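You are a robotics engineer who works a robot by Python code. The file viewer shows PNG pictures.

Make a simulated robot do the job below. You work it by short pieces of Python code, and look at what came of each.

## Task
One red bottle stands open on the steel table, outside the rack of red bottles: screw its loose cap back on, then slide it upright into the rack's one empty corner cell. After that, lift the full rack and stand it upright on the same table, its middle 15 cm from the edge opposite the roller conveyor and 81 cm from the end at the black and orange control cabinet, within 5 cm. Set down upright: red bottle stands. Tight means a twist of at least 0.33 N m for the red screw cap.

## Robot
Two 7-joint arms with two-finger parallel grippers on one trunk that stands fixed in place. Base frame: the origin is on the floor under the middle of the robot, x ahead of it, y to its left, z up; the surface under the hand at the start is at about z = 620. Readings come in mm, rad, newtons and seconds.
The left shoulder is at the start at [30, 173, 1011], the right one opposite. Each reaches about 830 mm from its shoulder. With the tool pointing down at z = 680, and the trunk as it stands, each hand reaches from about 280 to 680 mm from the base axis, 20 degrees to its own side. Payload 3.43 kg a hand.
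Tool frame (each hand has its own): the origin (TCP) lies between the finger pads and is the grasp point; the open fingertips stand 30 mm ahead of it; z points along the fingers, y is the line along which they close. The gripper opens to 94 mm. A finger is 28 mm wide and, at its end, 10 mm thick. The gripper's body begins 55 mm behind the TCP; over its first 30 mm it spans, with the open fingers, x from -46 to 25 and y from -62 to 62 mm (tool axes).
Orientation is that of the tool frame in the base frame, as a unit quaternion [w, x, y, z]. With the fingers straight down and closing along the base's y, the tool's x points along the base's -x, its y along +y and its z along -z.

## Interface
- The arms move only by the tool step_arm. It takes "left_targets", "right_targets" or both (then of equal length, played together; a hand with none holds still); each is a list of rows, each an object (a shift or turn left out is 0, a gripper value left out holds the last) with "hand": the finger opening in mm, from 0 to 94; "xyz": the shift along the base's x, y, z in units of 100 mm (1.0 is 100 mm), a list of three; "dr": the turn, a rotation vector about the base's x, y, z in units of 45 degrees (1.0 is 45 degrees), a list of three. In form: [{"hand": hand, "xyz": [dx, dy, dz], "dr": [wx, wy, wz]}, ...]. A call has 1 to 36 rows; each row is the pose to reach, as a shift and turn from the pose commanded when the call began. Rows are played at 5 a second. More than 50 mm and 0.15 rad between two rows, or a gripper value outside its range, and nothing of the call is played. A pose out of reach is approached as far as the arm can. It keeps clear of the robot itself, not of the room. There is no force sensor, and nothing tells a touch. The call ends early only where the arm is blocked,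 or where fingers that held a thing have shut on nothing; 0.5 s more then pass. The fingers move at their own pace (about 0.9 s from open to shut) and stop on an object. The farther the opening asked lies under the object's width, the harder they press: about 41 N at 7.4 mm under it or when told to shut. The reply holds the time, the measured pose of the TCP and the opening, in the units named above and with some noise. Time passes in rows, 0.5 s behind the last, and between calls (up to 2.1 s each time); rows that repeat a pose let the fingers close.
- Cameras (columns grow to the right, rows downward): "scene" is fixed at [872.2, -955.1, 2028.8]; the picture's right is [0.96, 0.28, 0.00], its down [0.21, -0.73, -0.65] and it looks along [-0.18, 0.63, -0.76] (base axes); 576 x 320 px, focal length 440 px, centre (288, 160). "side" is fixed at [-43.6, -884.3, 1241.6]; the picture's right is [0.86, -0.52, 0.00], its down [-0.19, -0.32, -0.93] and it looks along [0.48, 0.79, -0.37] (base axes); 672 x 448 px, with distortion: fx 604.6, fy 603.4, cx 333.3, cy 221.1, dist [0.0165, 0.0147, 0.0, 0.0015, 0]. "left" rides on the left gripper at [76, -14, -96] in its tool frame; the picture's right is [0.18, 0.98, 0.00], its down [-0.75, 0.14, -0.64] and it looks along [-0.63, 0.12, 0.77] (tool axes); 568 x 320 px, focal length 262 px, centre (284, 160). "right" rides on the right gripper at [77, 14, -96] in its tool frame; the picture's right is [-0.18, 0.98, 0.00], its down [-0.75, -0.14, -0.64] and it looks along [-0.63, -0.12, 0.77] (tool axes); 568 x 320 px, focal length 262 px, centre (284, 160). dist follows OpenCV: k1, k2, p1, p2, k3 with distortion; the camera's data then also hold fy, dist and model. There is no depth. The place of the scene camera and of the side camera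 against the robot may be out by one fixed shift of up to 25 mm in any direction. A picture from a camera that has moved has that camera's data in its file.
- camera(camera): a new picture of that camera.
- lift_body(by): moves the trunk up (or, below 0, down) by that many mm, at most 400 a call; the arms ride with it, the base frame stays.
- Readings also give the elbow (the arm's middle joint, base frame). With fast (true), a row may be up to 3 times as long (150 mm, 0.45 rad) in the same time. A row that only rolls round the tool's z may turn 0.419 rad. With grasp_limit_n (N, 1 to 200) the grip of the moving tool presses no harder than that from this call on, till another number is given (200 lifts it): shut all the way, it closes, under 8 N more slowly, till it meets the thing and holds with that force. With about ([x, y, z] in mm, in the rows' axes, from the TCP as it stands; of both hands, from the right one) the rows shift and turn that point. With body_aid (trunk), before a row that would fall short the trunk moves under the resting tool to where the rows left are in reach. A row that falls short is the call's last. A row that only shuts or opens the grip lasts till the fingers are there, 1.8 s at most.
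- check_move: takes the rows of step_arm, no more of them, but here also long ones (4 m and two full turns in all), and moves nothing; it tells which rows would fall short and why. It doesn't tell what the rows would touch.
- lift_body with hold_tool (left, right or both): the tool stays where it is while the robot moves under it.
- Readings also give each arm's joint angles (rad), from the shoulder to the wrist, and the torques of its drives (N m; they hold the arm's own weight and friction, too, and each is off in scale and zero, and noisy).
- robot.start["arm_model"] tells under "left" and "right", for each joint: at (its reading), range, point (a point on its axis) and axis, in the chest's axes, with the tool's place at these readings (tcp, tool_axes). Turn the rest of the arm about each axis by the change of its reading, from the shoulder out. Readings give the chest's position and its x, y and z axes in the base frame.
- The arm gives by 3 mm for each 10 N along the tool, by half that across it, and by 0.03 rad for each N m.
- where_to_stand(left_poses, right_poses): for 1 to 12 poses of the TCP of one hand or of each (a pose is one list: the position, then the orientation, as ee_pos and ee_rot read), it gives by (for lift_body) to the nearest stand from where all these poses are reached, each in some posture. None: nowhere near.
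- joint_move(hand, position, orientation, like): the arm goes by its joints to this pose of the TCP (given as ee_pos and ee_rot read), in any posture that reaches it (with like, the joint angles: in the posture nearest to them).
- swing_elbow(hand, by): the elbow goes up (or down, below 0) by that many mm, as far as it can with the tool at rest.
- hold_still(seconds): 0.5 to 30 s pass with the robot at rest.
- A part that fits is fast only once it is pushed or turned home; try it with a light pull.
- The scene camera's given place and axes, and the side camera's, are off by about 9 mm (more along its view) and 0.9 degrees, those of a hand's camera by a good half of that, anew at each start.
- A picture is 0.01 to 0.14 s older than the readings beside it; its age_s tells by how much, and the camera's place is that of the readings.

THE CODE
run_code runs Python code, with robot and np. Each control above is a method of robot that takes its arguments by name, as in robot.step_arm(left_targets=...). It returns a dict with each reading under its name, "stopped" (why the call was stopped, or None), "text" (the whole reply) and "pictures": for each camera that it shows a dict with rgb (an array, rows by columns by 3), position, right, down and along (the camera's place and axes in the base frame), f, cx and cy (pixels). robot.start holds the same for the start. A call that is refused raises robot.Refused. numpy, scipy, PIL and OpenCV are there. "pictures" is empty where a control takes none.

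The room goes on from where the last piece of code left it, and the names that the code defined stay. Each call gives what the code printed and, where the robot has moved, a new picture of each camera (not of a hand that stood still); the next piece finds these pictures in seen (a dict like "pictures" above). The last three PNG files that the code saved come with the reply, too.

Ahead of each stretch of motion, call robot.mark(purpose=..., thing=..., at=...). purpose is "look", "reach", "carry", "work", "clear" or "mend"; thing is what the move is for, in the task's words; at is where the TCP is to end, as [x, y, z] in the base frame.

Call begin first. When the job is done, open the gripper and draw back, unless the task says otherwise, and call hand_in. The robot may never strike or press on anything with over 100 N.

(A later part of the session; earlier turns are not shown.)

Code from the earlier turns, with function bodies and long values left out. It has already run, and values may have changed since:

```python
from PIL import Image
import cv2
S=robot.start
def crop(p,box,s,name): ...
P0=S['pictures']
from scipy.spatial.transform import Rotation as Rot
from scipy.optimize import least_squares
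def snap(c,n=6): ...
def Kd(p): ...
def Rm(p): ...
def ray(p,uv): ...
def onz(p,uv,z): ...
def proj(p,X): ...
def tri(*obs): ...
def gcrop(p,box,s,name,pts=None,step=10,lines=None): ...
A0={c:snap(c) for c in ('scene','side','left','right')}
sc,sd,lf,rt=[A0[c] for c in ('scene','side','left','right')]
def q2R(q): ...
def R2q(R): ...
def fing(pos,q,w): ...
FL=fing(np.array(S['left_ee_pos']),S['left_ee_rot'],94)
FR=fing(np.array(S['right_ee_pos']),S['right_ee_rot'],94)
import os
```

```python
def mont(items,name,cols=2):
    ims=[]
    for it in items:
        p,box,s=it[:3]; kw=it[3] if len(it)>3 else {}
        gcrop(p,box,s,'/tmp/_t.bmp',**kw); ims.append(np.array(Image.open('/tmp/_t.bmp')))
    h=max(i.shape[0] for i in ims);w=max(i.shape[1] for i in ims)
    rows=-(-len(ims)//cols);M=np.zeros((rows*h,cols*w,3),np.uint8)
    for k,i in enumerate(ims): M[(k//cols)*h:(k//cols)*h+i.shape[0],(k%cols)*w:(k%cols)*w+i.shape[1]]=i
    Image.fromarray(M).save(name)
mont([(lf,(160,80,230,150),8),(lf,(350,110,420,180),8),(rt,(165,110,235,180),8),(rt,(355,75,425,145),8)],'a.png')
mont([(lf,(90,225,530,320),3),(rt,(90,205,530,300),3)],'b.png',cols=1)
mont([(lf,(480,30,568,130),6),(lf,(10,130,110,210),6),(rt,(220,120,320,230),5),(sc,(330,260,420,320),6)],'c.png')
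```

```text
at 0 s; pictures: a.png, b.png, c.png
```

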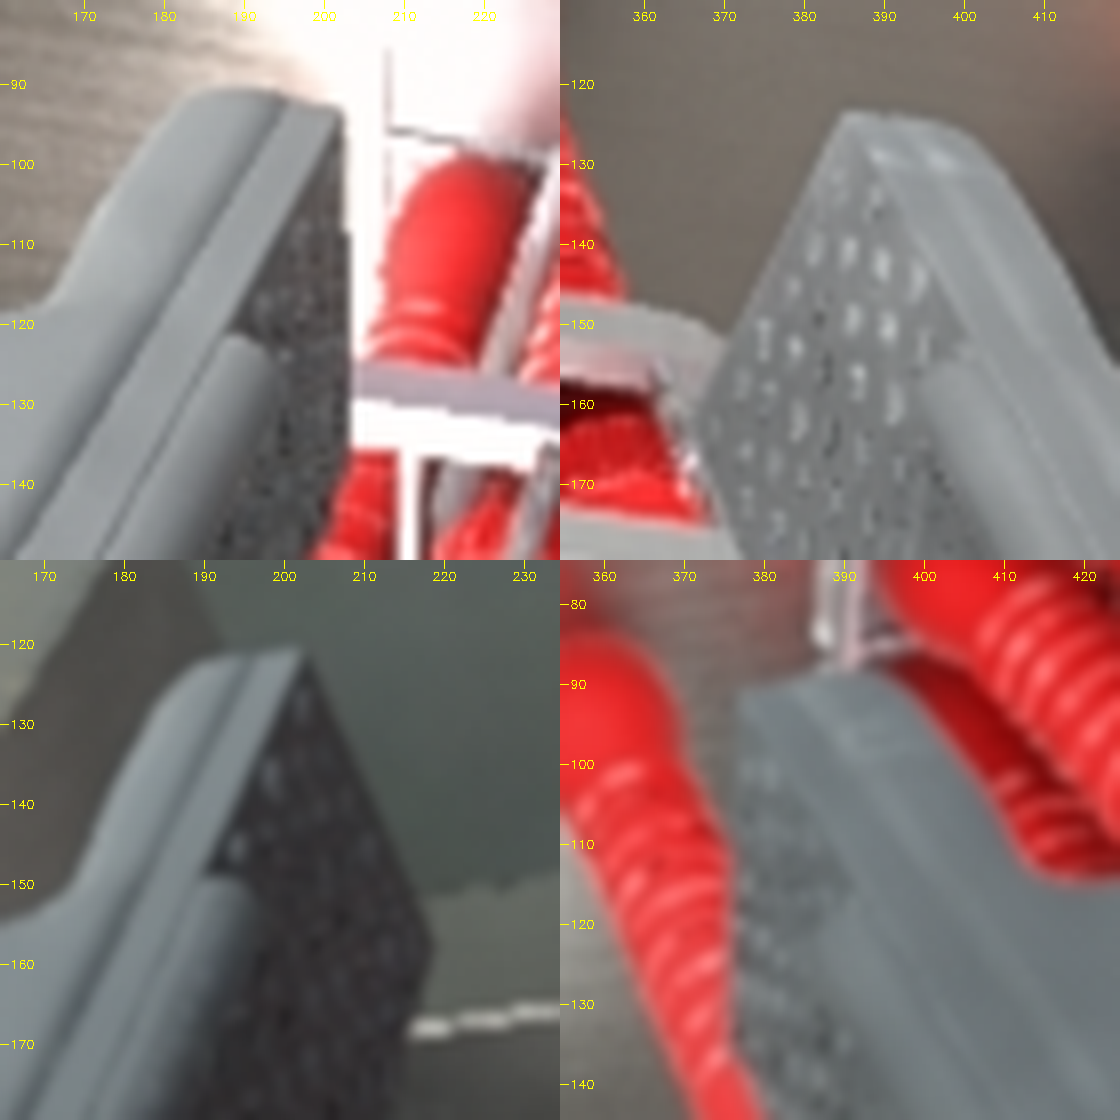

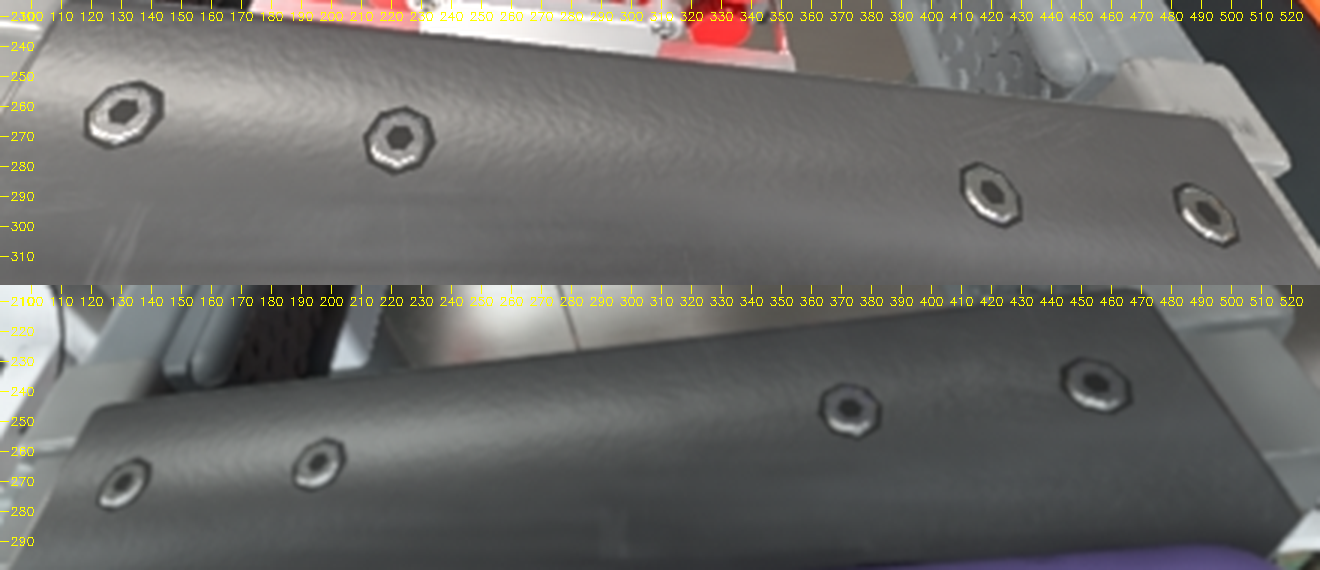

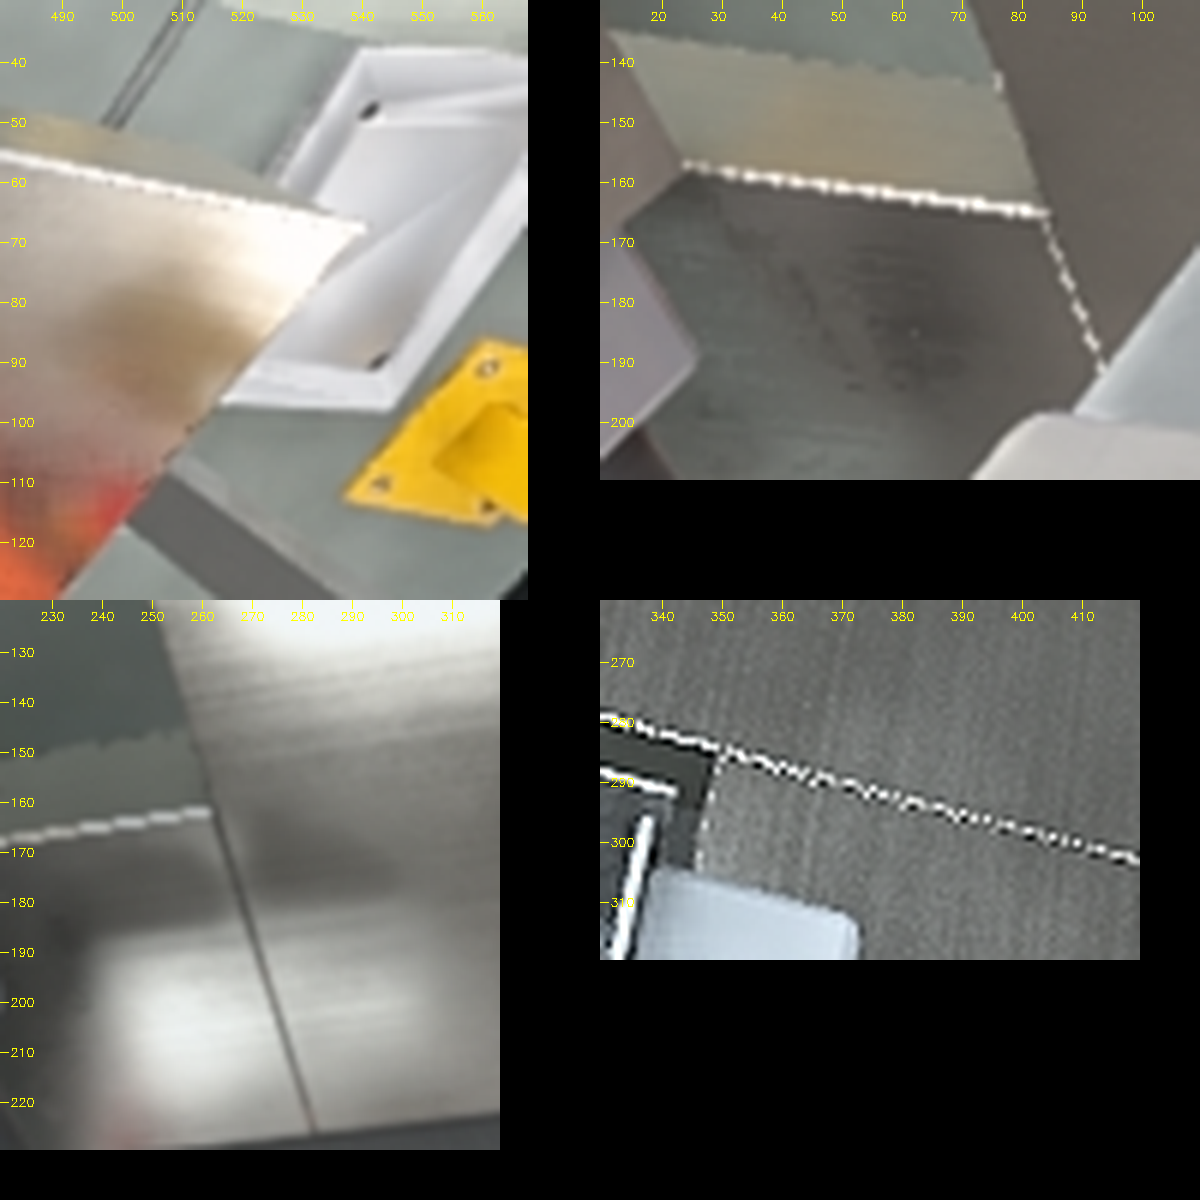

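```python
CT={}
for h in ('left','right'):
    R=q2R(S[h+'_ee_rot']);p=P0[h]
    CT[h]=dict(position=R.T@(p['position']-np.array(S[h+'_ee_pos'])),right=R.T@p['right'],down=R.T@p['down'],along=R.T@p['along'],f=p['f'],cx=p['cx'],cy=p['cy'],cam=h)
    print(CT[h])
for c in A0: A0[c]['cam']=c
CORR={c:np.zeros(6) for c in A0}
def cor(p,C=None):
    c=(C or CORR)[p['cam']]; q=dict(p); R=Rm(p)
    q['position']=np.array(p['position'])+R.T@c[:3]
    R2=Rot.from_rotvec(c[3:]).as_matrix().T@R
    q['right'],q['down'],q['along']=R2
    q['cx']=p['cx']-.5;q['cy']=p['cy']-.5
    return q
def fproj(p,X):
    c=Rm(p)@(np.asarray(X)-p['position']);x,y=c[0]/c[2],c[1]/c[2]
    if 'dist' in p:
        k1,k2,p1,p2,k3=p['dist'];r=x*x+y*y;g=1+k1*r+k2*r*r
        x,y=x*g+2*p1*x*y+p2*(r+2*x*x),y*g+p1*(r+2*y*y)+2*p2*x*y
    return np.array([p['f']*x+p['cx'],p.get('fy',p['f'])*y+p['cy']])
OBS={
'tc_near':[(sc,(221.7,250)),(sd,(408,391.7))],
'tc_far':[(sc,(296,79)),(sd,(199.7,206)),(lf,(540.5,67.5))],
'tjoin':[(sc,(349.7,284.8)),(lf,(83.5,165.2)),(rt,(262,161.6))],
'hole':[(sc,(408.8,180.3)),(sd,(472.7,217.8))],
'cap':[(sc,(266.5,179.5)),(sd,(332,287.5)),(lf,(209.9,36.3))],
'btop':[(sc,(325.1,172)),(sd,(451.7,179.1))],
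'p00':[(sc,(306.6,111)),(sd,(359.6,119.3)),(lf,(231.5,225.1))],
'p10':[(sc,(337,117.1)),(sd,(399.2,114.5))],
'p01':[(sc,(313.2,91.9)),(sd,(334.1,111)),(lf,(311.1,234.1))],
'p11':[(sc,(342,96.7)),(sd,(372.6,106.6))],
'rl0':[(sc,(283.5,139.4)),(sd,(365.5,159.7)),(lf,(194.1,160.1)),(rt,(480.1,53.9))],
'rl1':[(sc,(306.1,82.7)),(sd,(291.4,127.5))],
'rr0':[(sc,(344.1,151.5)),(sd,(449.7,144.5))],
'il0':[(sc,(298.9,142.7)),(sd,(389.2,155.7)),(rt,(465.5,102.7))],
'il1':[(sc,(320,84.7)),(sd,(311,124.6)),(lf,(378.9,213.1))],
'ir0':[(sc,(328,149.2)),(sd,(430.1,148.5))],
'cpost':[(sd,(372,179.9)),(rt,(486.1,71.9))],
'cpostb':[(sd,(370.3,271)),(rt,(420.5,30))],
}
# known world points: (cam pic, X, uv)
def tp(h,v): return q2R(S[h+'_ee_rot'])@np.array(v,float)+np.array(S[h+'_ee_pos'])
KN=[(sd,tp('right',[0,-57,30]),(436.3,107)),(sd,tp('right',[0,47,30]),(394.8,96.5)),
    (sd,tp('left',[0,-57,30]),(273.3,89.8)),(sd,tp('left',[0,47,30]),(250.2,82.2)),
    (sc,tp('right',[0,-57,30]),(244.8,159.8))]
TO=[('left',(1,-1),(202,93)),('left',(-1,-1),(203.5,137)),('left',(1,1),(385,123.5)),('left',(-1,1),(366.3,162)),
    ('right',(1,-1),(202.3,120.3)),('right',(-1,-1),(219,158)),('right',(1,1),(376.7,91))]
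SCR=[('left',-2,(130.8,262)),('left',-1,(222.7,270.5)),('left',1,(420,289)),('left',2,(491.8,295.7)),
     ('right',-2,(131,270.6)),('right',-1,(196,264)),('right',1,(372.8,246)),('right',2,(454.8,237.6))]
def BA(OBS,KN,extra=None,verbose=True):
    names=list(OBS);cams=list(CORR)
    x0=np.r_[np.concatenate([CORR[c] for c in cams]),[13,30,25,-65,22,40],np.concatenate([tri(*[(cor(p),uv) for p,uv in OBS[n]])[0] for n in names])]
    def res(x,show=False):
        C={c:x[6*i:6*i+6] for i,c in enumerate(cams)};fw,fz,sx,sz,s1,s2=x[24:30];X=dict(zip(names,x[30:].reshape(-1,3)));r=[]
        cache={}
        def cc(p):
            if id(p) not in cache: cache[id(p)]=cor(p,C)
            return cache[id(p)]
        for n in names:
            e=[fproj(cc(p),X[n])-uv for p,uv in OBS[n]];r+=[i/.6 for i in e]
            if show: print(n,X[n].round(1),np.round(e,1).tolist())
        e=[fproj(cc(p),Xw)-uv for p,Xw,uv in KN];r+=[i/.8 for i in e]
        if show: print('KN',np.round(e,1).tolist())
        e=[fproj(cc(CT[h]),[a*fw,b*47,fz])-uv for h,(a,b),uv in TO];r+=[i/1. for i in e]
        if show: print('TO',np.round(e,1).tolist())
        e=[fproj(cc(CT[h]),[sx,np.sign(k)*(s1 if abs(k)==1 else s2),sz])-uv for h,k,uv in SCR];r+=[i/1. for i in e]
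        if show: print('SCR',np.round(e,1).tolist(),x[24:30])
        r.append([(fw-13.5)/1,(fz-30)/.7,(sx-25)/3])
        for c in cams:
            r.append(C[c][:3]/(12 if c in('scene','side') else 3.5));r.append(C[c][3:]/np.radians(.6 if c in('scene','side') else .35))
        r.append([(X['tc_near'][2]-X['tc_far'][2])/.5,(X['tc_near'][2]-X['tjoin'][2])/1,(X['tc_near'][2]-X['hole'][2])/2])
        if extra: r.append(extra(X))
        return np.concatenate([np.ravel(i) for i in r])
    s=least_squares(res,x0,loss='soft_l1',x_scale='jac');res(s.x,verbose)
    for i,c in enumerate(cams):
        CORR[c]=s.x[6*i:6*i+6]
        if verbose: print(c,CORR[c][:3],np.degrees(CORR[c][3:]))
    return dict(zip(names,s.x[30:].reshape(-1,3)))
W=BA(OBS,KN)
```

```text
{'position': array([ 74.906, -15.694, -97.019]), 'right': array([ 0.184,  0.983, -0.004]), 'down': array([-0.756,  0.139, -0.64 ]), 'along': array([-0.629,  0.121,  0.768]), 'f': 262.5, 'cx': 284.0, 'cy': 160.0, 'cam': 'left'}
{'position': array([ 76.67 ,  15.253, -94.6  ]), 'right': array([-0.186,  0.983,  0.   ]), 'down': array([-0.754, -0.143, -0.641]), 'along': array([-0.63 , -0.12 ,  0.767]), 'f': 262.5, 'cx': 284.0, 'cy': 160.0, 'cam': 'right'}
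tc_near [ 460.7 -270.8  613.6] [[0.1, 0.1], [-0.1, -0.0]]
tc_far [463.6 742.6 613.5] [[-0.0, -0.5], [-0.6, -1.4], [-0.4, -0.0]]
tjoin [ 928.2 -273.9  613.9] [[-0.2, 0.1], [1.4, 0.0], [-1.3, 0.1]]
hole [1078.   242.   613.6] [[-0.0, 0.1], [-0.0, -0.0]]
cap [521.2  69.3 630.6] [[-0.2, 0.1], [0.3, -0.1], [0.2, -0.2]]
btop [764.5  -4.9 849.5] [[0.1, 0.3], [-0.1, -0.1]]
p00 [649.4 167.6 954.2] [[-0.1, -0.2], [-0.1, 0.5], [-0.0, 0.2]]
p10 [759.1 173.  951.5] [[-0.2, -0.8], [0.2, 0.2]]
p01 [648.7 272.7 954.5] [[0.0, 0.2], [-0.2, 0.1], [-0.0, 0.1]]
p11 [757.5 277.3 952.7] [[0.2, 0.5], [-0.2, -0.2]]
rl0 [617.7  96.2 866.8] [[8.6, 0.3], [-0.4, 10.0], [-1.8, -4.3], [10.4, 3.1]]
rl1 [595.3 382.8 901. ] [[-0.1, -0.2], [0.1, 0.1]]
rr0 [812.6  61.6 900.9] [[0.0, 0.0], [-0.0, -0.0]]
il0 [652.6  59.7 900.8] [[0.2, -0.3], [0.5, -0.1], [-0.0, -0.3]]
il1 [650.7 384.7 900.9] [[-0.3, 0.1], [0.2, 0.1], [0.1, 0.1]]
ir0 [756.2  58.1 900.7] [[-0.1, -0.3], [0.1, 0.1]]
cpost [654.3 121.7 831.3] [[0.4, -0.0], [0.1, -0.2]]
cpostb [654.2 121.6 611.6] [[0.2, -0.0], [0.1, -0.1]]
KN [[-0.4, -0.4], [0.2, -0.5], [-0.8, 0.0], [0.0, 0.1], [-0.1, 0.2]]
TO [[0.9, 0.0], [0.0, 0.8], [-0.1, -0.2], [-0.6, -0.3], [-0.1, 0.3], [-0.3, -0.5], [-0.8, -0.1]]
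SCR [[-0.1, 0.1], [0.0, 0.1], [-0.0, -0.1], [0.2, -0.1], [0.0, 0.4], [0.2, 0.2], [0.2, -0.2], [-0.3, -0.4]] [ 13.421  29.507  24.441 -63.201  21.106  38.482]
scene [ 14.609  11.648 -11.095] [ 0.15   0.499 -0.252]
side [ -0.418   8.877 -17.391] [-0.154 -0.302  0.164]
left [-2.282 -6.046  5.057] [ 0.273 -0.482 -0.095]
right [-4.857 -0.835 -2.896] [0.243 0.191 0.097]
at 0 s; pictures: none, as the robot has not moved
```

```python
for h in ('left','right'):
    for i in range(4):
        r=robot.camera(camera=h);p=r['pictures'][h];print(p['position'],p['along'],p['right'])
import itertools
o=OBS['rl0']
for a,b in itertools.combinations(o,2): print(a[0]['cam'],b[0]['cam'],tri((cor(a[0]),a[1]),(cor(b[0]),b[1])))
for a in o: print(onz(cor(a[0]),a[1],901))
```

```text
[ 362.3  186.7 1167.6] [ 0.63   0.119 -0.767] [-0.184  0.983  0.002]
[ 362.3  186.7 1167.6] [ 0.63   0.119 -0.767] [-0.184  0.983  0.002]
[ 362.3  186.7 1167.6] [ 0.63   0.119 -0.767] [-0.184  0.983  0.002]
[ 362.3  186.7 1167.6] [ 0.63   0.119 -0.767] [-0.184  0.983  0.002]
[ 473.7 -120.7 1178.9] [ 0.63  -0.118 -0.767] [ 0.184  0.983 -0.   ]
[ 473.7 -120.7 1178.9] [ 0.63  -0.118 -0.767] [ 0.184  0.983 -0.   ]
[ 473.7 -120.7 1178.9] [ 0.63  -0.118 -0.767] [ 0.184  0.983 -0.   ]
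[ 473.7 -120.7 1178.9] [ 0.63  -0.118 -0.767] [ 0.184  0.983 -0.   ]
scene side (array([595.018,  60.054, 900.053]), [array([-0.1, -0.3]), array([0.4, 0.4])])
scene left (array([598.822,  93.794, 878.643]), [array([ 3.5, -2.5]), array([-6.5, -9.7])])
scene right (array([595.962,  59.826, 900.251]), [array([ 0.1, -0.3]), array([-1. , -0.3])])
side left (array([617.263, 101.064, 883.433]), [array([-1.8,  1.8]), array([-1.4,  3.5])])
side right (array([595.748,  61.285, 900.468]), [array([0.4, 0. ]), array([ 0.7, -0.7])])
left right (array([623.183,  94.482, 858.384]), [array([-1.2, -5.2]), array([3.2, 5.6])])
[596.06   57.831 901.   ]
[594.074  60.209 901.   ]
[594.63  108.412 901.   ]
[596.162  60.494 901.   ]
at 0 s; pictures: none, as the robot has not moved
```

```python
OBS['rl0']=[o[0],o[1],o[3]]
def ortho(r,d,a):
    U,_,V=np.linalg.svd(np.array([r,d,a],float));return U@V
for h,sg in (('left',1),('right',-1)):
    CT[h]['position']=np.array([76.4,-14.2*sg,-96.2])
    CT[h]['right'],CT[h]['down'],CT[h]['along']=ortho([.184*sg,.983,0],[-.7545,.141*sg,-.641],[-.630,.119*sg,.767])
T0={'left':np.array([438.2,201.7,1070.5]),'right':np.array([549.7,-134.7,1082.9])}
def tp(h,v): return np.diag([-1,1,-1])@np.array(v,float)+T0[h]
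KN=[(sd,tp('right',[0,-57,29.7]),(436.3,107)),(sd,tp('right',[0,47,29.7]),(394.8,96.5)),
    (sd,tp('left',[0,-57,29.7]),(273.3,89.8)),(sd,tp('left',[0,47,29.7]),(250.2,82.2)),
    (sc,tp('right',[0,-57,29.7]),(244.8,159.8))]
W=BA(OBS,KN)
def circ(c,r,n=40):
    t=np.linspace(0,2*np.pi,n);return np.array(c)+np.c_[r*np.cos(t),r*np.sin(t),0*t]
# bottle profile from side cam
csd=cor(sd);im=sd['rgb'].astype(float);red=im[...,0]-(im[...,1]+im[...,2])/2
b=W['btop']
for z in range(855,605,-6):
    u,v=fproj(csd,[b[0],b[1],z]);us=np.arange(u-16,u+16,.1)
    from scipy.ndimage import map_coordinates as mc
    pr=mc(red,[np.full_like(us,v),us],order=1);th=(pr[160]+pr[-1])/2*.9
    i=160
    while i>0 and pr[i]>th:i-=1
    j=160
    while j<len(us)-1 and pr[j]>th:j+=1
    d=(np.array([b[0],b[1],z])-csd['position'])@csd['along']
    print(z,round(v,1),round((us[j]-us[i])*d/604.6,1),round(((us[j]+us[i])/2-u)*d/604.6,1))
gcrop(csd,(310,235,470,310),9,'a.png',lines=[circ(W['cap'],19),circ([b[0],b[1],614],17)])
gcrop(csd,(420,165,475,225),14,'b.png')
```

```text
tc_near [ 460.7 -268.4  617.3] [[0.1, 0.2], [-0.1, -0.0]]
tc_far [463.8 741.6 617.3] [[0.1, -0.4], [-0.9, -0.9], [-0.4, -0.0]]
tjoin [ 924.4 -270.5  617.4] [[-0.2, -0.1], [0.5, -0.1], [-0.6, 0.4]]
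hole [1074.3  243.2  617.9] [[0.1, -0.1], [-0.0, 0.2]]
cap [521.4  70.7 634.2] [[0.1, 0.1], [0.2, -0.1], [0.1, -0.2]]
btop [761.7  -4.7 851.8] [[0.1, 0.3], [-0.1, -0.1]]
p00 [648.1 167.2 956. ] [[0.1, -0.3], [-0.2, 0.3], [-0.1, 0.1]]
p10 [756.3 171.5 953.5] [[-0.2, -0.7], [0.2, 0.2]]
p01 [647.2 271.3 956.7] [[0.2, 0.2], [-0.3, -0.0], [-0.1, 0.0]]
p11 [754.8 275.3 955. ] [[0.2, 0.6], [-0.2, -0.2]]
rl0 [593.4  58.2 902.7] [[-0.2, -0.1], [0.6, 0.1], [0.1, -0.1]]
rl1 [594.  380.2 903.9] [[-0.0, -0.1], [0.0, 0.0]]
rr0 [809.4  61.3 903. ] [[0.0, 0.1], [-0.0, -0.0]]
il0 [649.2  57.4 902.8] [[-0.3, 0.0], [0.4, 0.1], [0.1, -0.0]]
il1 [649.2 382.6 903.9] [[-0.2, 0.1], [0.2, 0.0], [0.1, 0.0]]
ir0 [753.5  57.7 902.7] [[-0.1, -0.2], [0.1, 0.1]]
cpost [649.8 117.1 835.5] [[0.3, -0.0], [0.1, -0.1]]
cpostb [649.8 117.1 619.1] [[0.2, -0.0], [0.1, -0.1]]
KN [[-0.5, -0.2], [-0.0, -0.2], [-0.8, 0.1], [-0.1, 0.3], [0.4, 0.5]]
TO [[0.6, -0.3], [-0.3, 0.6], [0.1, -0.2], [-0.6, -0.2], [0.0, 0.3], [-0.3, -0.4], [-0.2, 0.5]]
SCR [[-0.1, 0.0], [0.1, 0.1], [0.0, -0.0], [0.0, -0.1], [-0.1, -0.2], [0.1, -0.2], [0.2, 0.0], [-0.2, 0.2]] [ 13.448  29.832  24.361 -62.604  21.117  38.497]
scene [ 8.079 14.903 -1.344] [ 0.343  0.681 -0.337]
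side [ 1.196 12.017 -7.674] [ 0.105 -0.39   0.18 ]
left [-4.153 -5.03   5.742] [ 0.258 -0.264 -0.018]
right [-3.934 -2.469 -1.499] [ 0.284  0.129 -0.034]
855 177.5 24.3 -0.3
849 180.3 29.7 0.5
843 183.1 32.0 0.8
837 185.9 30.8 0.6
831 188.6 31.1 0.7
825 191.4 32.2 0.6
819 194.1 33.0 0.8
813 196.9 33.3 0.7
807 199.6 34.2 0.7
801 202.3 35.1 0.7
795 205.0 34.1 0.6
789 207.7 34.8 0.7
783 210.4 34.2 0.6
777 213.1 34.3 0.4
771 215.8 33.3 0.5
765 218.4 33.6 0.4
759 221.1 34.0 0.6
753 223.7 34.3 0.3
747 226.4 34.4 0.3
741 229.0 34.0 0.7
735 231.6 33.9 0.4
729 234.2 34.1 0.5
723 236.8 34.0 0.2
717 239.4 33.8 0.3
711 242.0 33.7 0.6
705 244.5 33.7 0.4
699 247.1 34.0 0.5
693 249.7 33.8 0.2
687 252.2 35.2 0.0
681 254.7 36.3 0.1
675 257.3 35.3 0.4
669 259.8 35.2 -0.1
663 262.3 38.5 -0.4
657 264.8 42.0 -0.6
651 267.3 44.9 -0.5
645 269.8 46.9 -0.4
639 272.2 47.6 -0.5
633 274.7 48.4 -1.1
627 277.2 47.8 -1.4
621 279.6 47.2 -1.7
615 282.1 45.1 -1.1
609 284.5 55.1 -7.6
at 0 s; pictures: a.png, b.png
```

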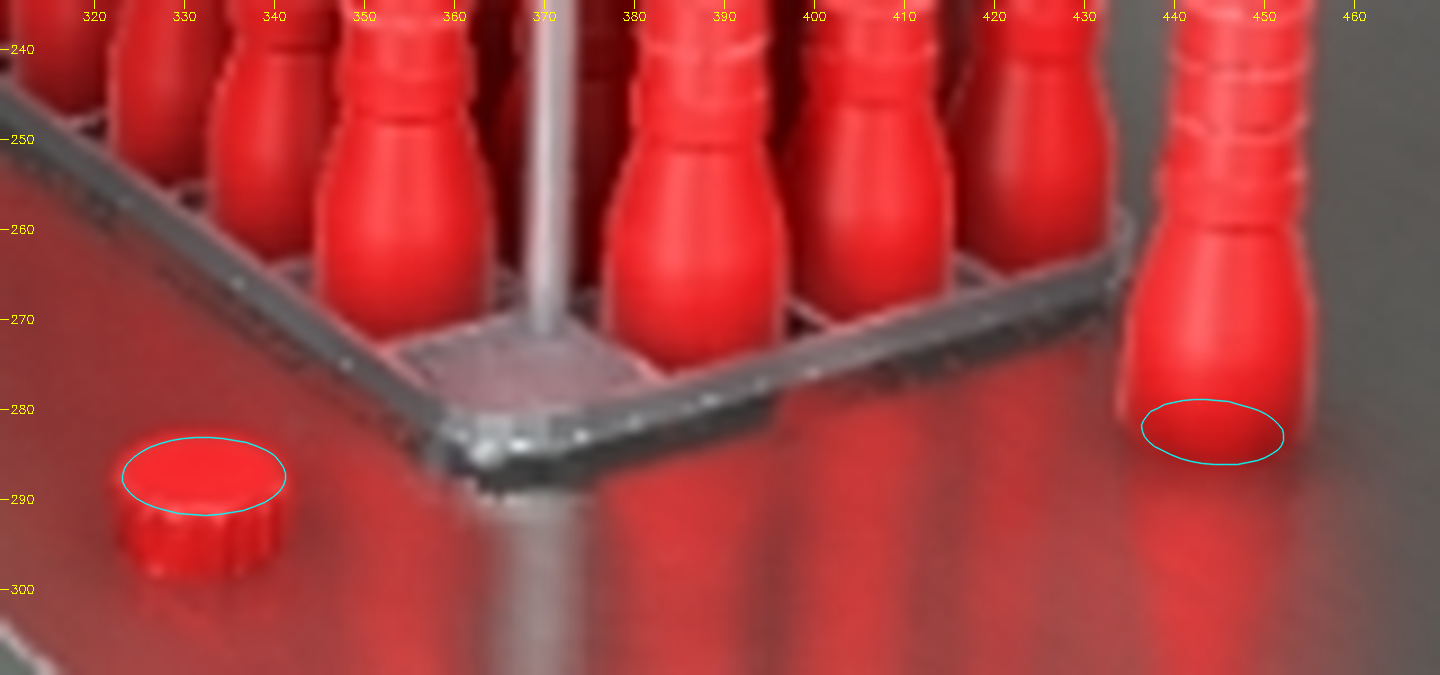

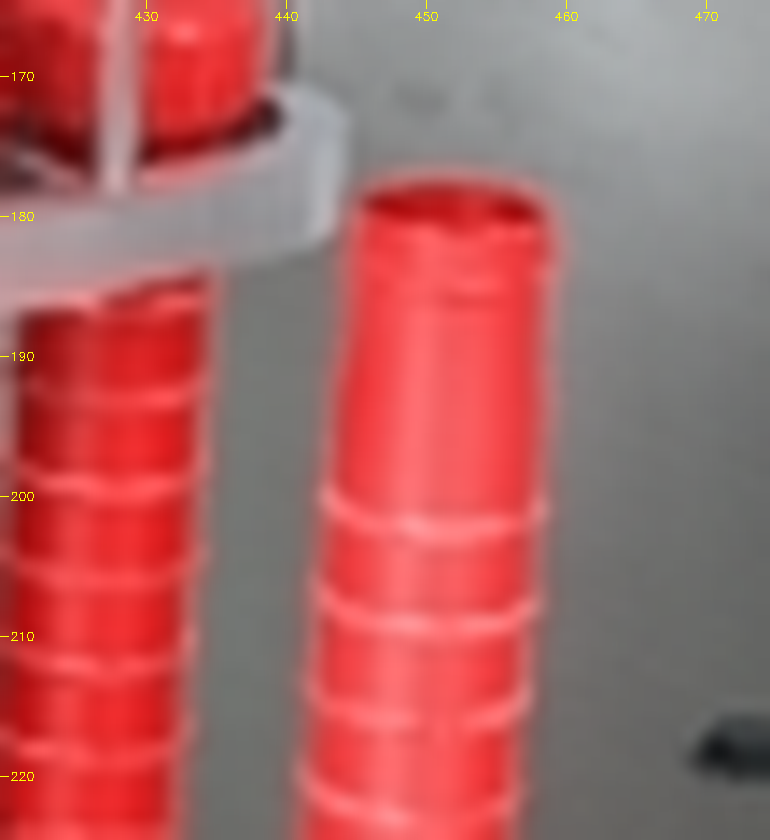

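```python
AM=S['arm_model']
def FK(h,q,chest=(0,0,1010.6)):
    m=AM[h];R=np.eye(3);t=np.zeros(3);pts=[];ax=[]
    for i in range(7):
        p=np.array(m['point'][i]);a=np.array(m['axis'][i]);a=a/np.linalg.norm(a)
        pts.append(R@p+t+chest);ax.append(R@a)
        Ri=Rot.from_rotvec(a*(q[i]-m['at'][i])).as_matrix()
        t=R@(p-Ri@p)+t;R=R@Ri
    return R@np.array(m['tcp'])+t+chest,R@np.array(m['tool_axes']).T,np.array(pts),np.array(ax)
def IK(h,pos,R,q0,cz=1010.6):
    rg=np.array(AM[h]['range']);q0=np.clip(q0,rg[:,0]+1e-3,rg[:,1]-1e-3)
    def f(q):
        p,Rr,_,_=FK(h,q,(0,0,cz));return np.r_[p-pos,300*Rot.from_matrix(Rr@R.T).as_rotvec(),.5*(q-q0)]
    s=least_squares(f,q0,bounds=(rg[:,0],rg[:,1]));return s.x,np.linalg.norm(s.fun[:6])
Rz=lambda d:Rot.from_euler('z',d,degrees=True).as_matrix()
Ry=lambda d:Rot.from_euler('y',d,degrees=True).as_matrix()
Rx=lambda d:Rot.from_euler('x',d,degrees=True).as_matrix()
DOWN=np.diag([-1.,1,-1])
def side_R(yaw,pitch=0): return Rz(yaw)@Ry(-90+pitch)@DOWN
print(side_R(0))
for j4 in (0.035,.2,.3,.4,.5,.6,.8):
    q=np.array(AM['left']['at']);q[3]=j4;_,_,pt,_=FK('left',q);print(j4,np.linalg.norm(pt[5]-pt[1]))
csc=cor(sc)
_,_,pt,ax=FK('right',AM['right']['at'])
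for s in range(-70,-20,5): print(s,fproj(csc,pt[5]+s*ax[5]))
def circ3(c,a,r,n=40):
    u=np.cross(a,[.1,.2,1]);u/=np.linalg.norm(u);v=np.cross(a,u);t=np.linspace(0,2*np.pi,n)
    return c+r*(np.outer(np.cos(t),u)+np.outer(np.sin(t),v))
def boxl(pos,R,x,y,z):
    L=[]
    for zz in z: L.append(np.array([[x[0],y[0],zz],[x[1],y[0],zz],[x[1],y[1],zz],[x[0],y[1],zz],[x[0],y[0],zz]])@R.T+pos)
    for xx in x:
        for yy in y: L.append(np.array([[xx,yy,z[0]],[xx,yy,z[1]]])@R.T+pos)
    return L
gcrop(csc,(200,0,290,170),6,'a.png',lines=[circ3(pt[5]+s*ax[5],ax[5],33) for s in(-45,45)])
gcrop(csd,(345,0,465,115),10,'b.png',lines=boxl(T0['right'],DOWN,(-25,25),(-47,47),(-55,-105)))
for h,uv in (('left',(110,224)),('left',(497,264)),('right',(121,247)),('right',(469,206))):
    o_,v=ray(cor(CT[h]),uv);print(o_+v*(24.4-o_[0])/v[0])
print(robot.where_to_stand(left_poses=[[624,91,1180]+R2q(DOWN),[624,91,875]+R2q(DOWN)])['text'])
print(robot.where_to_stand(left_poses=[[521,71,651]+R2q(Rz(125)@DOWN)],right_poses=[[762,-5,798]+R2q(side_R(28))])['text'])
```

```text
[[-0.  0.  1.]
 [ 0.  1.  0.]
 [-1.  0. -0.]]
0.035 621.1460093075718
0.2 623.9900943982187
0.3 623.6512629751211
0.4 621.7560751950016
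0.5 618.309290522646
0.6 613.3195657247628
0.8 598.7652774932704
-70 [244.133 102.946]
-65 [244.348 101.599]
-60 [244.562 100.259]
-55 [244.775  98.928]
-50 [244.987  97.604]
-45 [245.197  96.288]
-40 [245.406  94.98 ]
-35 [245.614  93.68 ]
-30 [245.82   92.387]
-25 [246.026  91.102]
[ 24.4   -45.942 -54.897]
[ 24.4    45.495 -54.41 ]
[ 24.4   -45.026 -55.29 ]
[ 24.4    45.447 -54.766]
by: None
by: -100.0
at 0 s; pictures: scene, side, a.png, b.png
```

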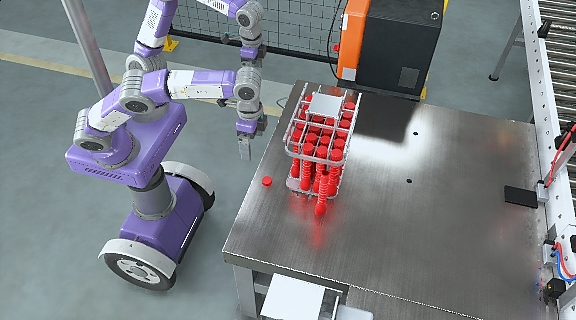

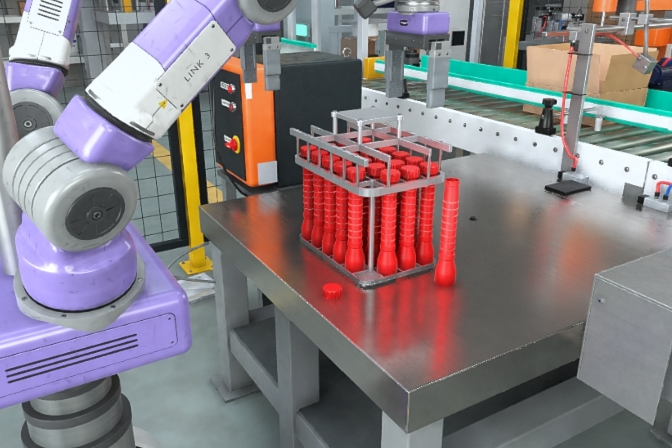

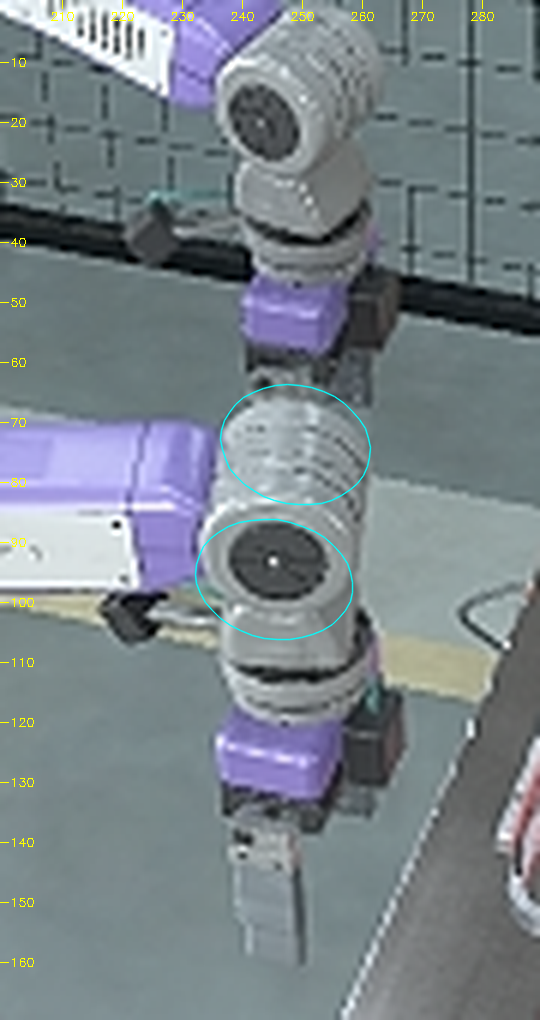

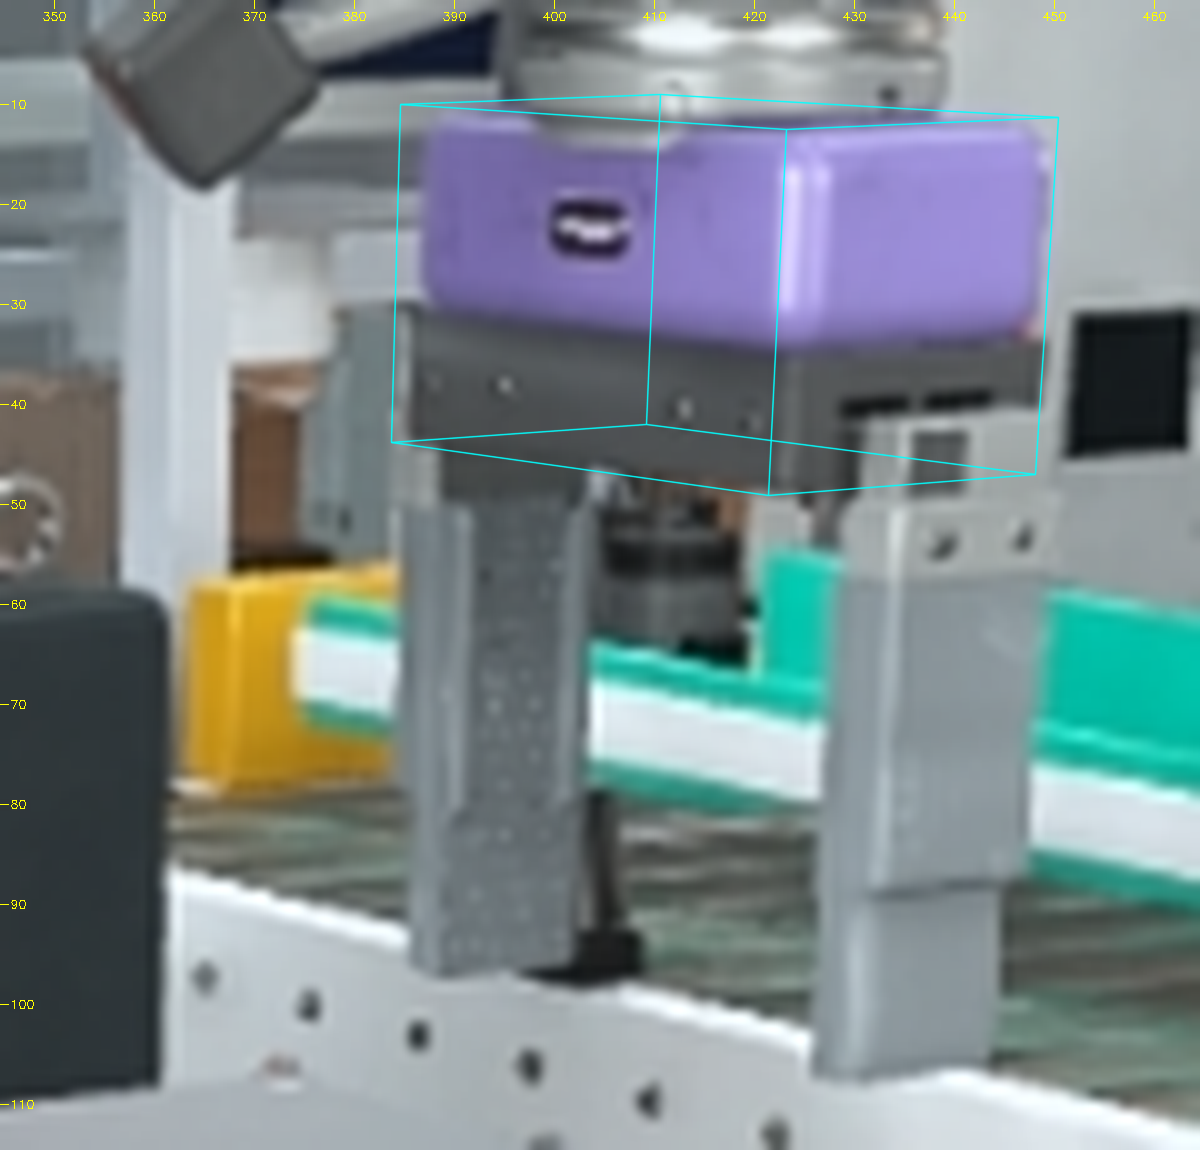

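```python
def wts(**k):
    return robot.where_to_stand(**{h+'_poses':[list(map(float,p))+R2q(R) for p,R in v] for h,v in k.items()})['text']
for z in (875,950,1050,1120,1180):
    print(z,[wts(left=[([624,91,z],Rz(a)@DOWN)]) for a in (0,180)],wts(right=[([624,91,z],DOWN)]))
for x in (560,580,590,600,610,620): print(x,wts(left=[([x,91,875],DOWN)]))
for yaw in (10,15,20,28):
    print(yaw,[wts(right=[([762,-5,798],side_R(yaw,p))]) for p in (0,5,10,15)])
print(wts(left=[([521,71,651],Rz(125)@DOWN)]))
r=robot.check_move(left_targets=[{'xyz':((np.array([624,91,875])-T0['left'])/100).tolist()}]);print(r['text'])
```

```text
875 ['by: None', 'by: None'] by: None
950 ['by: None', 'by: None'] by: None
1050 ['by: None', 'by: None'] by: None
1120 ['by: None', 'by: None'] by: None
1180 ['by: None', 'by: None'] by: None
560 by: 0.0
580 by: 0.0
590 by: 0.0
600 by: 0.0
610 by: 0.0
620 by: None
10 ['by: -100.0', 'by: -100.0', 'by: -100.0', 'by: -100.0']
15 ['by: -100.0', 'by: -100.0', 'by: -100.0', 'by: -100.0']
20 ['by: -100.0', 'by: -100.0', 'by: -100.0', 'by: -100.0']
28 ['by: -100.0', 'by: -100.0', 'by: -100.0', 'by: -100.0']
by: -100.0
every row is in reach
at 0 s; pictures: scene, side
```

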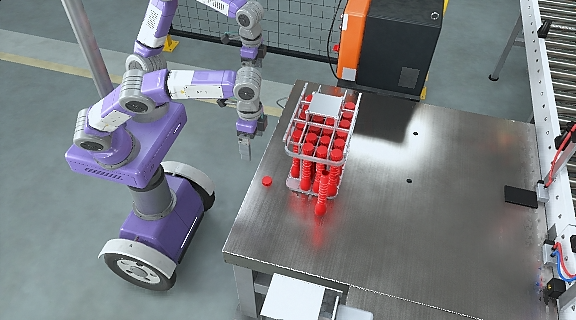

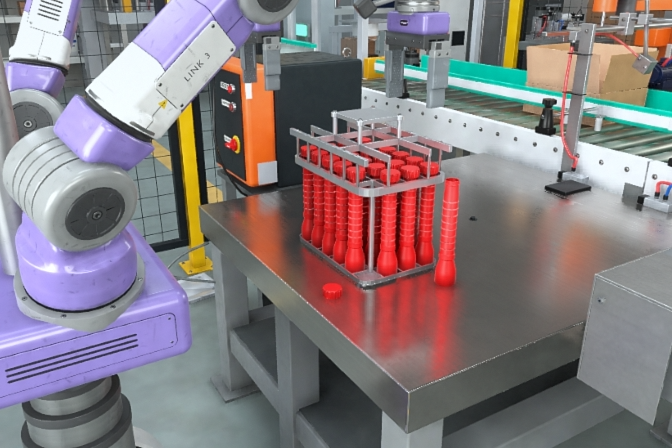

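```python
from scipy.spatial.transform import Slerp
from scipy.interpolate import CubicSpline,PchipInterpolator
CMD={h:[T0[h].copy(),DOWN.copy()] for h in T0}
def row(h,p,R,g=None):
    d={'xyz':((np.array(p)-CMD[h][0])/100).tolist(),'dr':(Rot.from_matrix(R@CMD[h][1].T).as_rotvec()/(np.pi/4)).tolist()}
    if g is not None:d['hand']=float(g)
    return d
def chk(h,*poses): return robot.check_move(**{h+'_targets':[row(h,*p) for p in poses]})['text']
for p in ([635,91,810],[642,91,810],[624,91,920],[624,91,950],[624,91,970],[624,91,690],[624,91,660]):
    print(p,chk('left',(p,DOWN)))
print(chk('left',([500,80,800],Rz(110)@DOWN),([521,71,651],Rz(125)@DOWN)))
print(chk('right',([660,-60,798],side_R(28)),([762,-5,798],side_R(28)),([560,-60,798],side_R(50))))
print(IK('left',np.array([521,71,651]),Rz(125)@DOWN,np.array(AM['left']['at'])+[0,0,0,0,0,0,2]))
print(IK('left',np.array([550,-50,870]),Rz(125)@DOWN,np.array(AM['left']['at'])+[0,0,0,0,0,0,2]))
```

```text
[635, 91, 810] every row is in reach
[642, 91, 810] every row is in reach
[624, 91, 920] every row is in reach
[624, 91, 950] every row is in reach
[624, 91, 970] every row is in reach
[624, 91, 690] every row is in reach
[624, 91, 660] every row is in reach
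every row is in reach
every row is in reach
(array([-0.209,  1.276, -0.188,  1.372, -0.31 ,  0.573,  2.599]), np.float64(0.0013834022347716207))
(array([-0.46 ,  1.088, -0.081,  1.07 , -0.272,  1.145,  2.731]), np.float64(0.0017908799168561912))
at 0 s; pictures: scene, side
```

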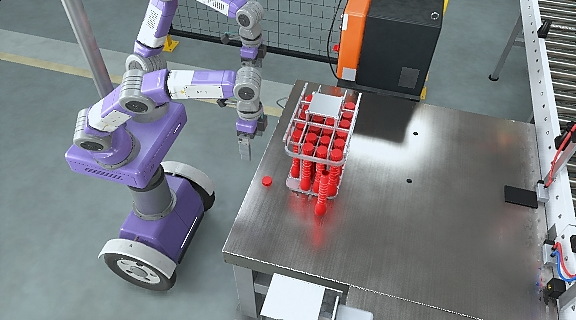

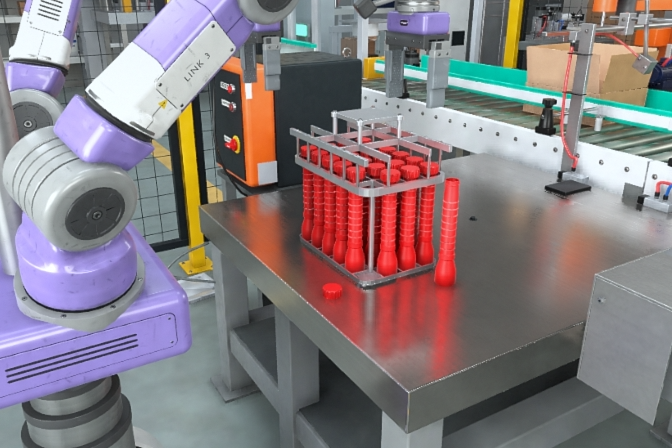

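```python
LOG=[];LAST=dict(S)
def path(h,wps,vmax=40,wmax=.125,n=None):
    P=np.array([CMD[h][0]]+[np.array(w[0],float) for w in wps]);Rs=Rot.from_matrix([CMD[h][1]]+[w[1] for w in wps])
    d=np.maximum(np.linalg.norm(np.diff(P,axis=0),axis=1)/vmax,(Rs[1:]*Rs[:-1].inv()).magnitude()/wmax)+1e-6
    s=np.r_[0,np.cumsum(d)];sl=Slerp(s,Rs);f=PchipInterpolator(s,P)
    if n is None:n=max(2,int(np.ceil(s[-1]+2)))
    v=np.minimum(1,np.minimum(np.arange(1,n+1),np.arange(n,0,-1))/3);t=np.minimum(np.cumsum(v)/v.sum()*s[-1],s[-1])
    return [(f(x),sl(x).as_matrix()) for x in t]
def report(r,hs=('left','right')):
    global LAST;LAST=r;LOG.append({k:v for k,v in r.items() if k!='pictures'})
    print('t',r['time'],'stopped',r['stopped'],'chest',r['chest position'])
    for h in hs:
        p=np.array(r[h+'_ee_pos']);e=Rot.from_matrix(q2R(r[h+'_ee_rot'])@CMD[h][1].T).as_rotvec()
        print(h,p,'err',(p-CMD[h][0]).round(1),np.degrees(e).round(2),'w',r[h+'_width'],'\n  q',r[h+'_joint angles'],'tau',r[h+'_joint torques'],'elb',r[h+'_elbow'])
def play(L=None,R=None,gl=None,gr=None,check=True,quiet=False,**kw):
    a={};n=max(len(x) for x in (L,R) if x)
    for h,pp,g in (('left',L,gl),('right',R,gr)):
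        if pp:
            pp=list(pp)+[pp[-1]]*(n-len(pp))
            gs=g if isinstance(g,(list,np.ndarray)) else [g]*n
            a[h+'_targets']=[row(h,p,Rr,gg) for (p,Rr),gg in zip(pp,gs)]
    if check:
        t=robot.check_move(**a)['text']
        if 'every row is in reach' not in t: print('CHECK:',t);raise RuntimeError(t)
    r=robot.step_arm(**a,**kw)
    for h,pp in (('left',L),('right',R)):
        if pp: CMD[h]=[np.array(pp[-1][0],float),pp[-1][1]]
    report(r,[h for h in('left','right') if h+'_targets' in a])
    if r['stopped']: print(r['text']);raise RuntimeError('stopped')
    return r
def here(h): return (CMD[h][0].copy(),CMD[h][1].copy())
def snapc(c,n=5):
    p=snap(c,n);p['cam']=c;return p
BOT=np.array([762,-5,798.]);RB=side_R(28)
pre=BOT-85*RB[:,2]
robot.mark(purpose='reach',thing='red bottle',at=BOT.tolist())
r=play(R=path('right',[(pre,RB)]),gr=76)
A1={c:snapc(c) for c in ('scene','side','left','right')}
```

```text
t 3.7 stopped None chest [0.4, 0.2, 1011.9]
right [687.7 -43.9 799. ] err [0.8 1.  1. ] [0.08 0.02 0.07] w 76.1 
  q [-0.082, 1.349, -0.257, 1.381, -0.511, -1.148, 0.117] tau [-6.8, -19.87, -0.25, -3.43, 0.16, -1.17, -0.03] elb [351.8, -169.3, 1051.3]
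at 4 s; pictures: scene, right, side
```

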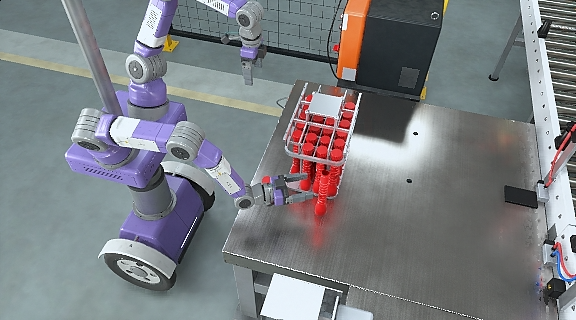

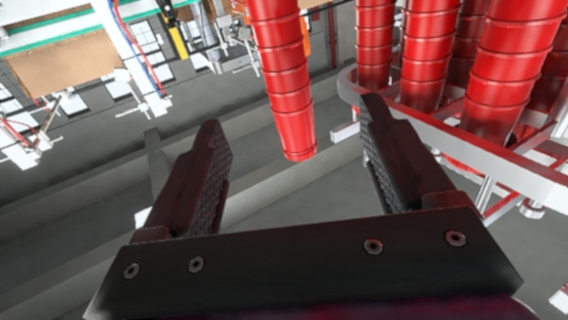

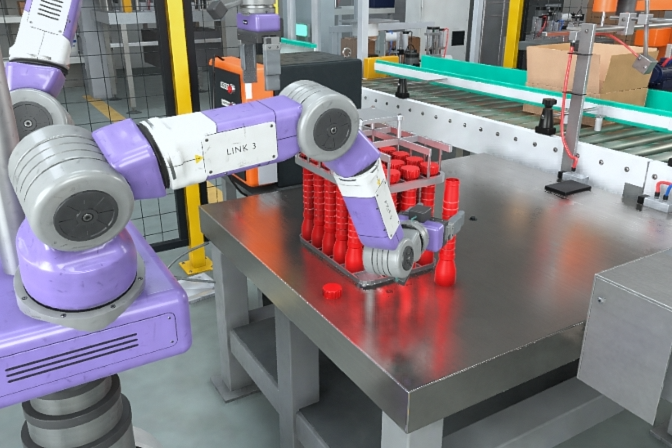

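```python
from scipy.ndimage import map_coordinates as mc
def redness(p):
    im=p['rgb'].astype(float);return im[...,0]-(im[...,1]+im[...,2])/2
def edges(p,c,half=30,red=None):
    # silhouette of a vertical red body at 3D point c: returns width and lateral offset (mm) and lateral dir
    if red is None: red=redness(p)
    c=np.array(c,float);d=c-p['position'];d[2]=0;D=np.linalg.norm(d);d/=D;l=np.array([-d[1],d[0],0])
    s=np.arange(-half,half+.01,.05);uv=proj(p,c+np.outer(s,l));pr=mc(red,[uv[:,1],uv[:,0]],order=1)
    from scipy.ndimage import gaussian_filter1d as gf
    px=np.linalg.norm(uv[-1]-uv[0])/len(s);g=gf(pr,.8/px,order=1);m=len(s)//2
    a=s[np.argmax(g[:m])];b=s[m+np.argmin(g[m:])]
    aa,bb=np.arctan(a/D),np.arctan(b/D)
    return round(2*D*np.sin((bb-aa)/2),1),round(D*np.tan((aa+bb)/2),1),l.round(2)
c1=cor(A1['right'])
for z in (765,775,783,796,810,820,830,838,843,847): print(z,edges(c1,[762,-5,z]))
gcrop(c1,(220,0,460,200),5,'a.png',lines=[circ([762,-5,852],15),circ([762,-5,802],17),circ([762,-5,789],17)],pts=np.array(list(W.values())))
gcrop(c1,(320,60,568,260),5,'b.png',pts=np.array(list(W.values())))
```

```text
765 (np.float64(32.8), np.float64(1.5), array([-0.42,  0.91,  0.  ]))
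775 (np.float64(32.9), np.float64(1.3), array([-0.42,  0.91,  0.  ]))
783 (np.float64(31.5), np.float64(-0.9), array([-0.42,  0.91,  0.  ]))
796 (np.float64(31.9), np.float64(-0.5), array([-0.42,  0.91,  0.  ]))
810 (np.float64(30.5), np.float64(-0.8), array([-0.42,  0.91,  0.  ]))
820 (np.float64(30.4), np.float64(-0.7), array([-0.42,  0.91,  0.  ]))
830 (np.float64(30.1), np.float64(-0.8), array([-0.42,  0.91,  0.  ]))
838 (np.float64(28.3), np.float64(-0.6), array([-0.42,  0.91,  0.  ]))
843 (np.float64(28.2), np.float64(-0.5), array([-0.42,  0.91,  0.  ]))
847 (np.float64(27.1), np.float64(0.4), array([-0.42,  0.91,  0.  ]))
at 4 s; pictures: a.png, b.png
```

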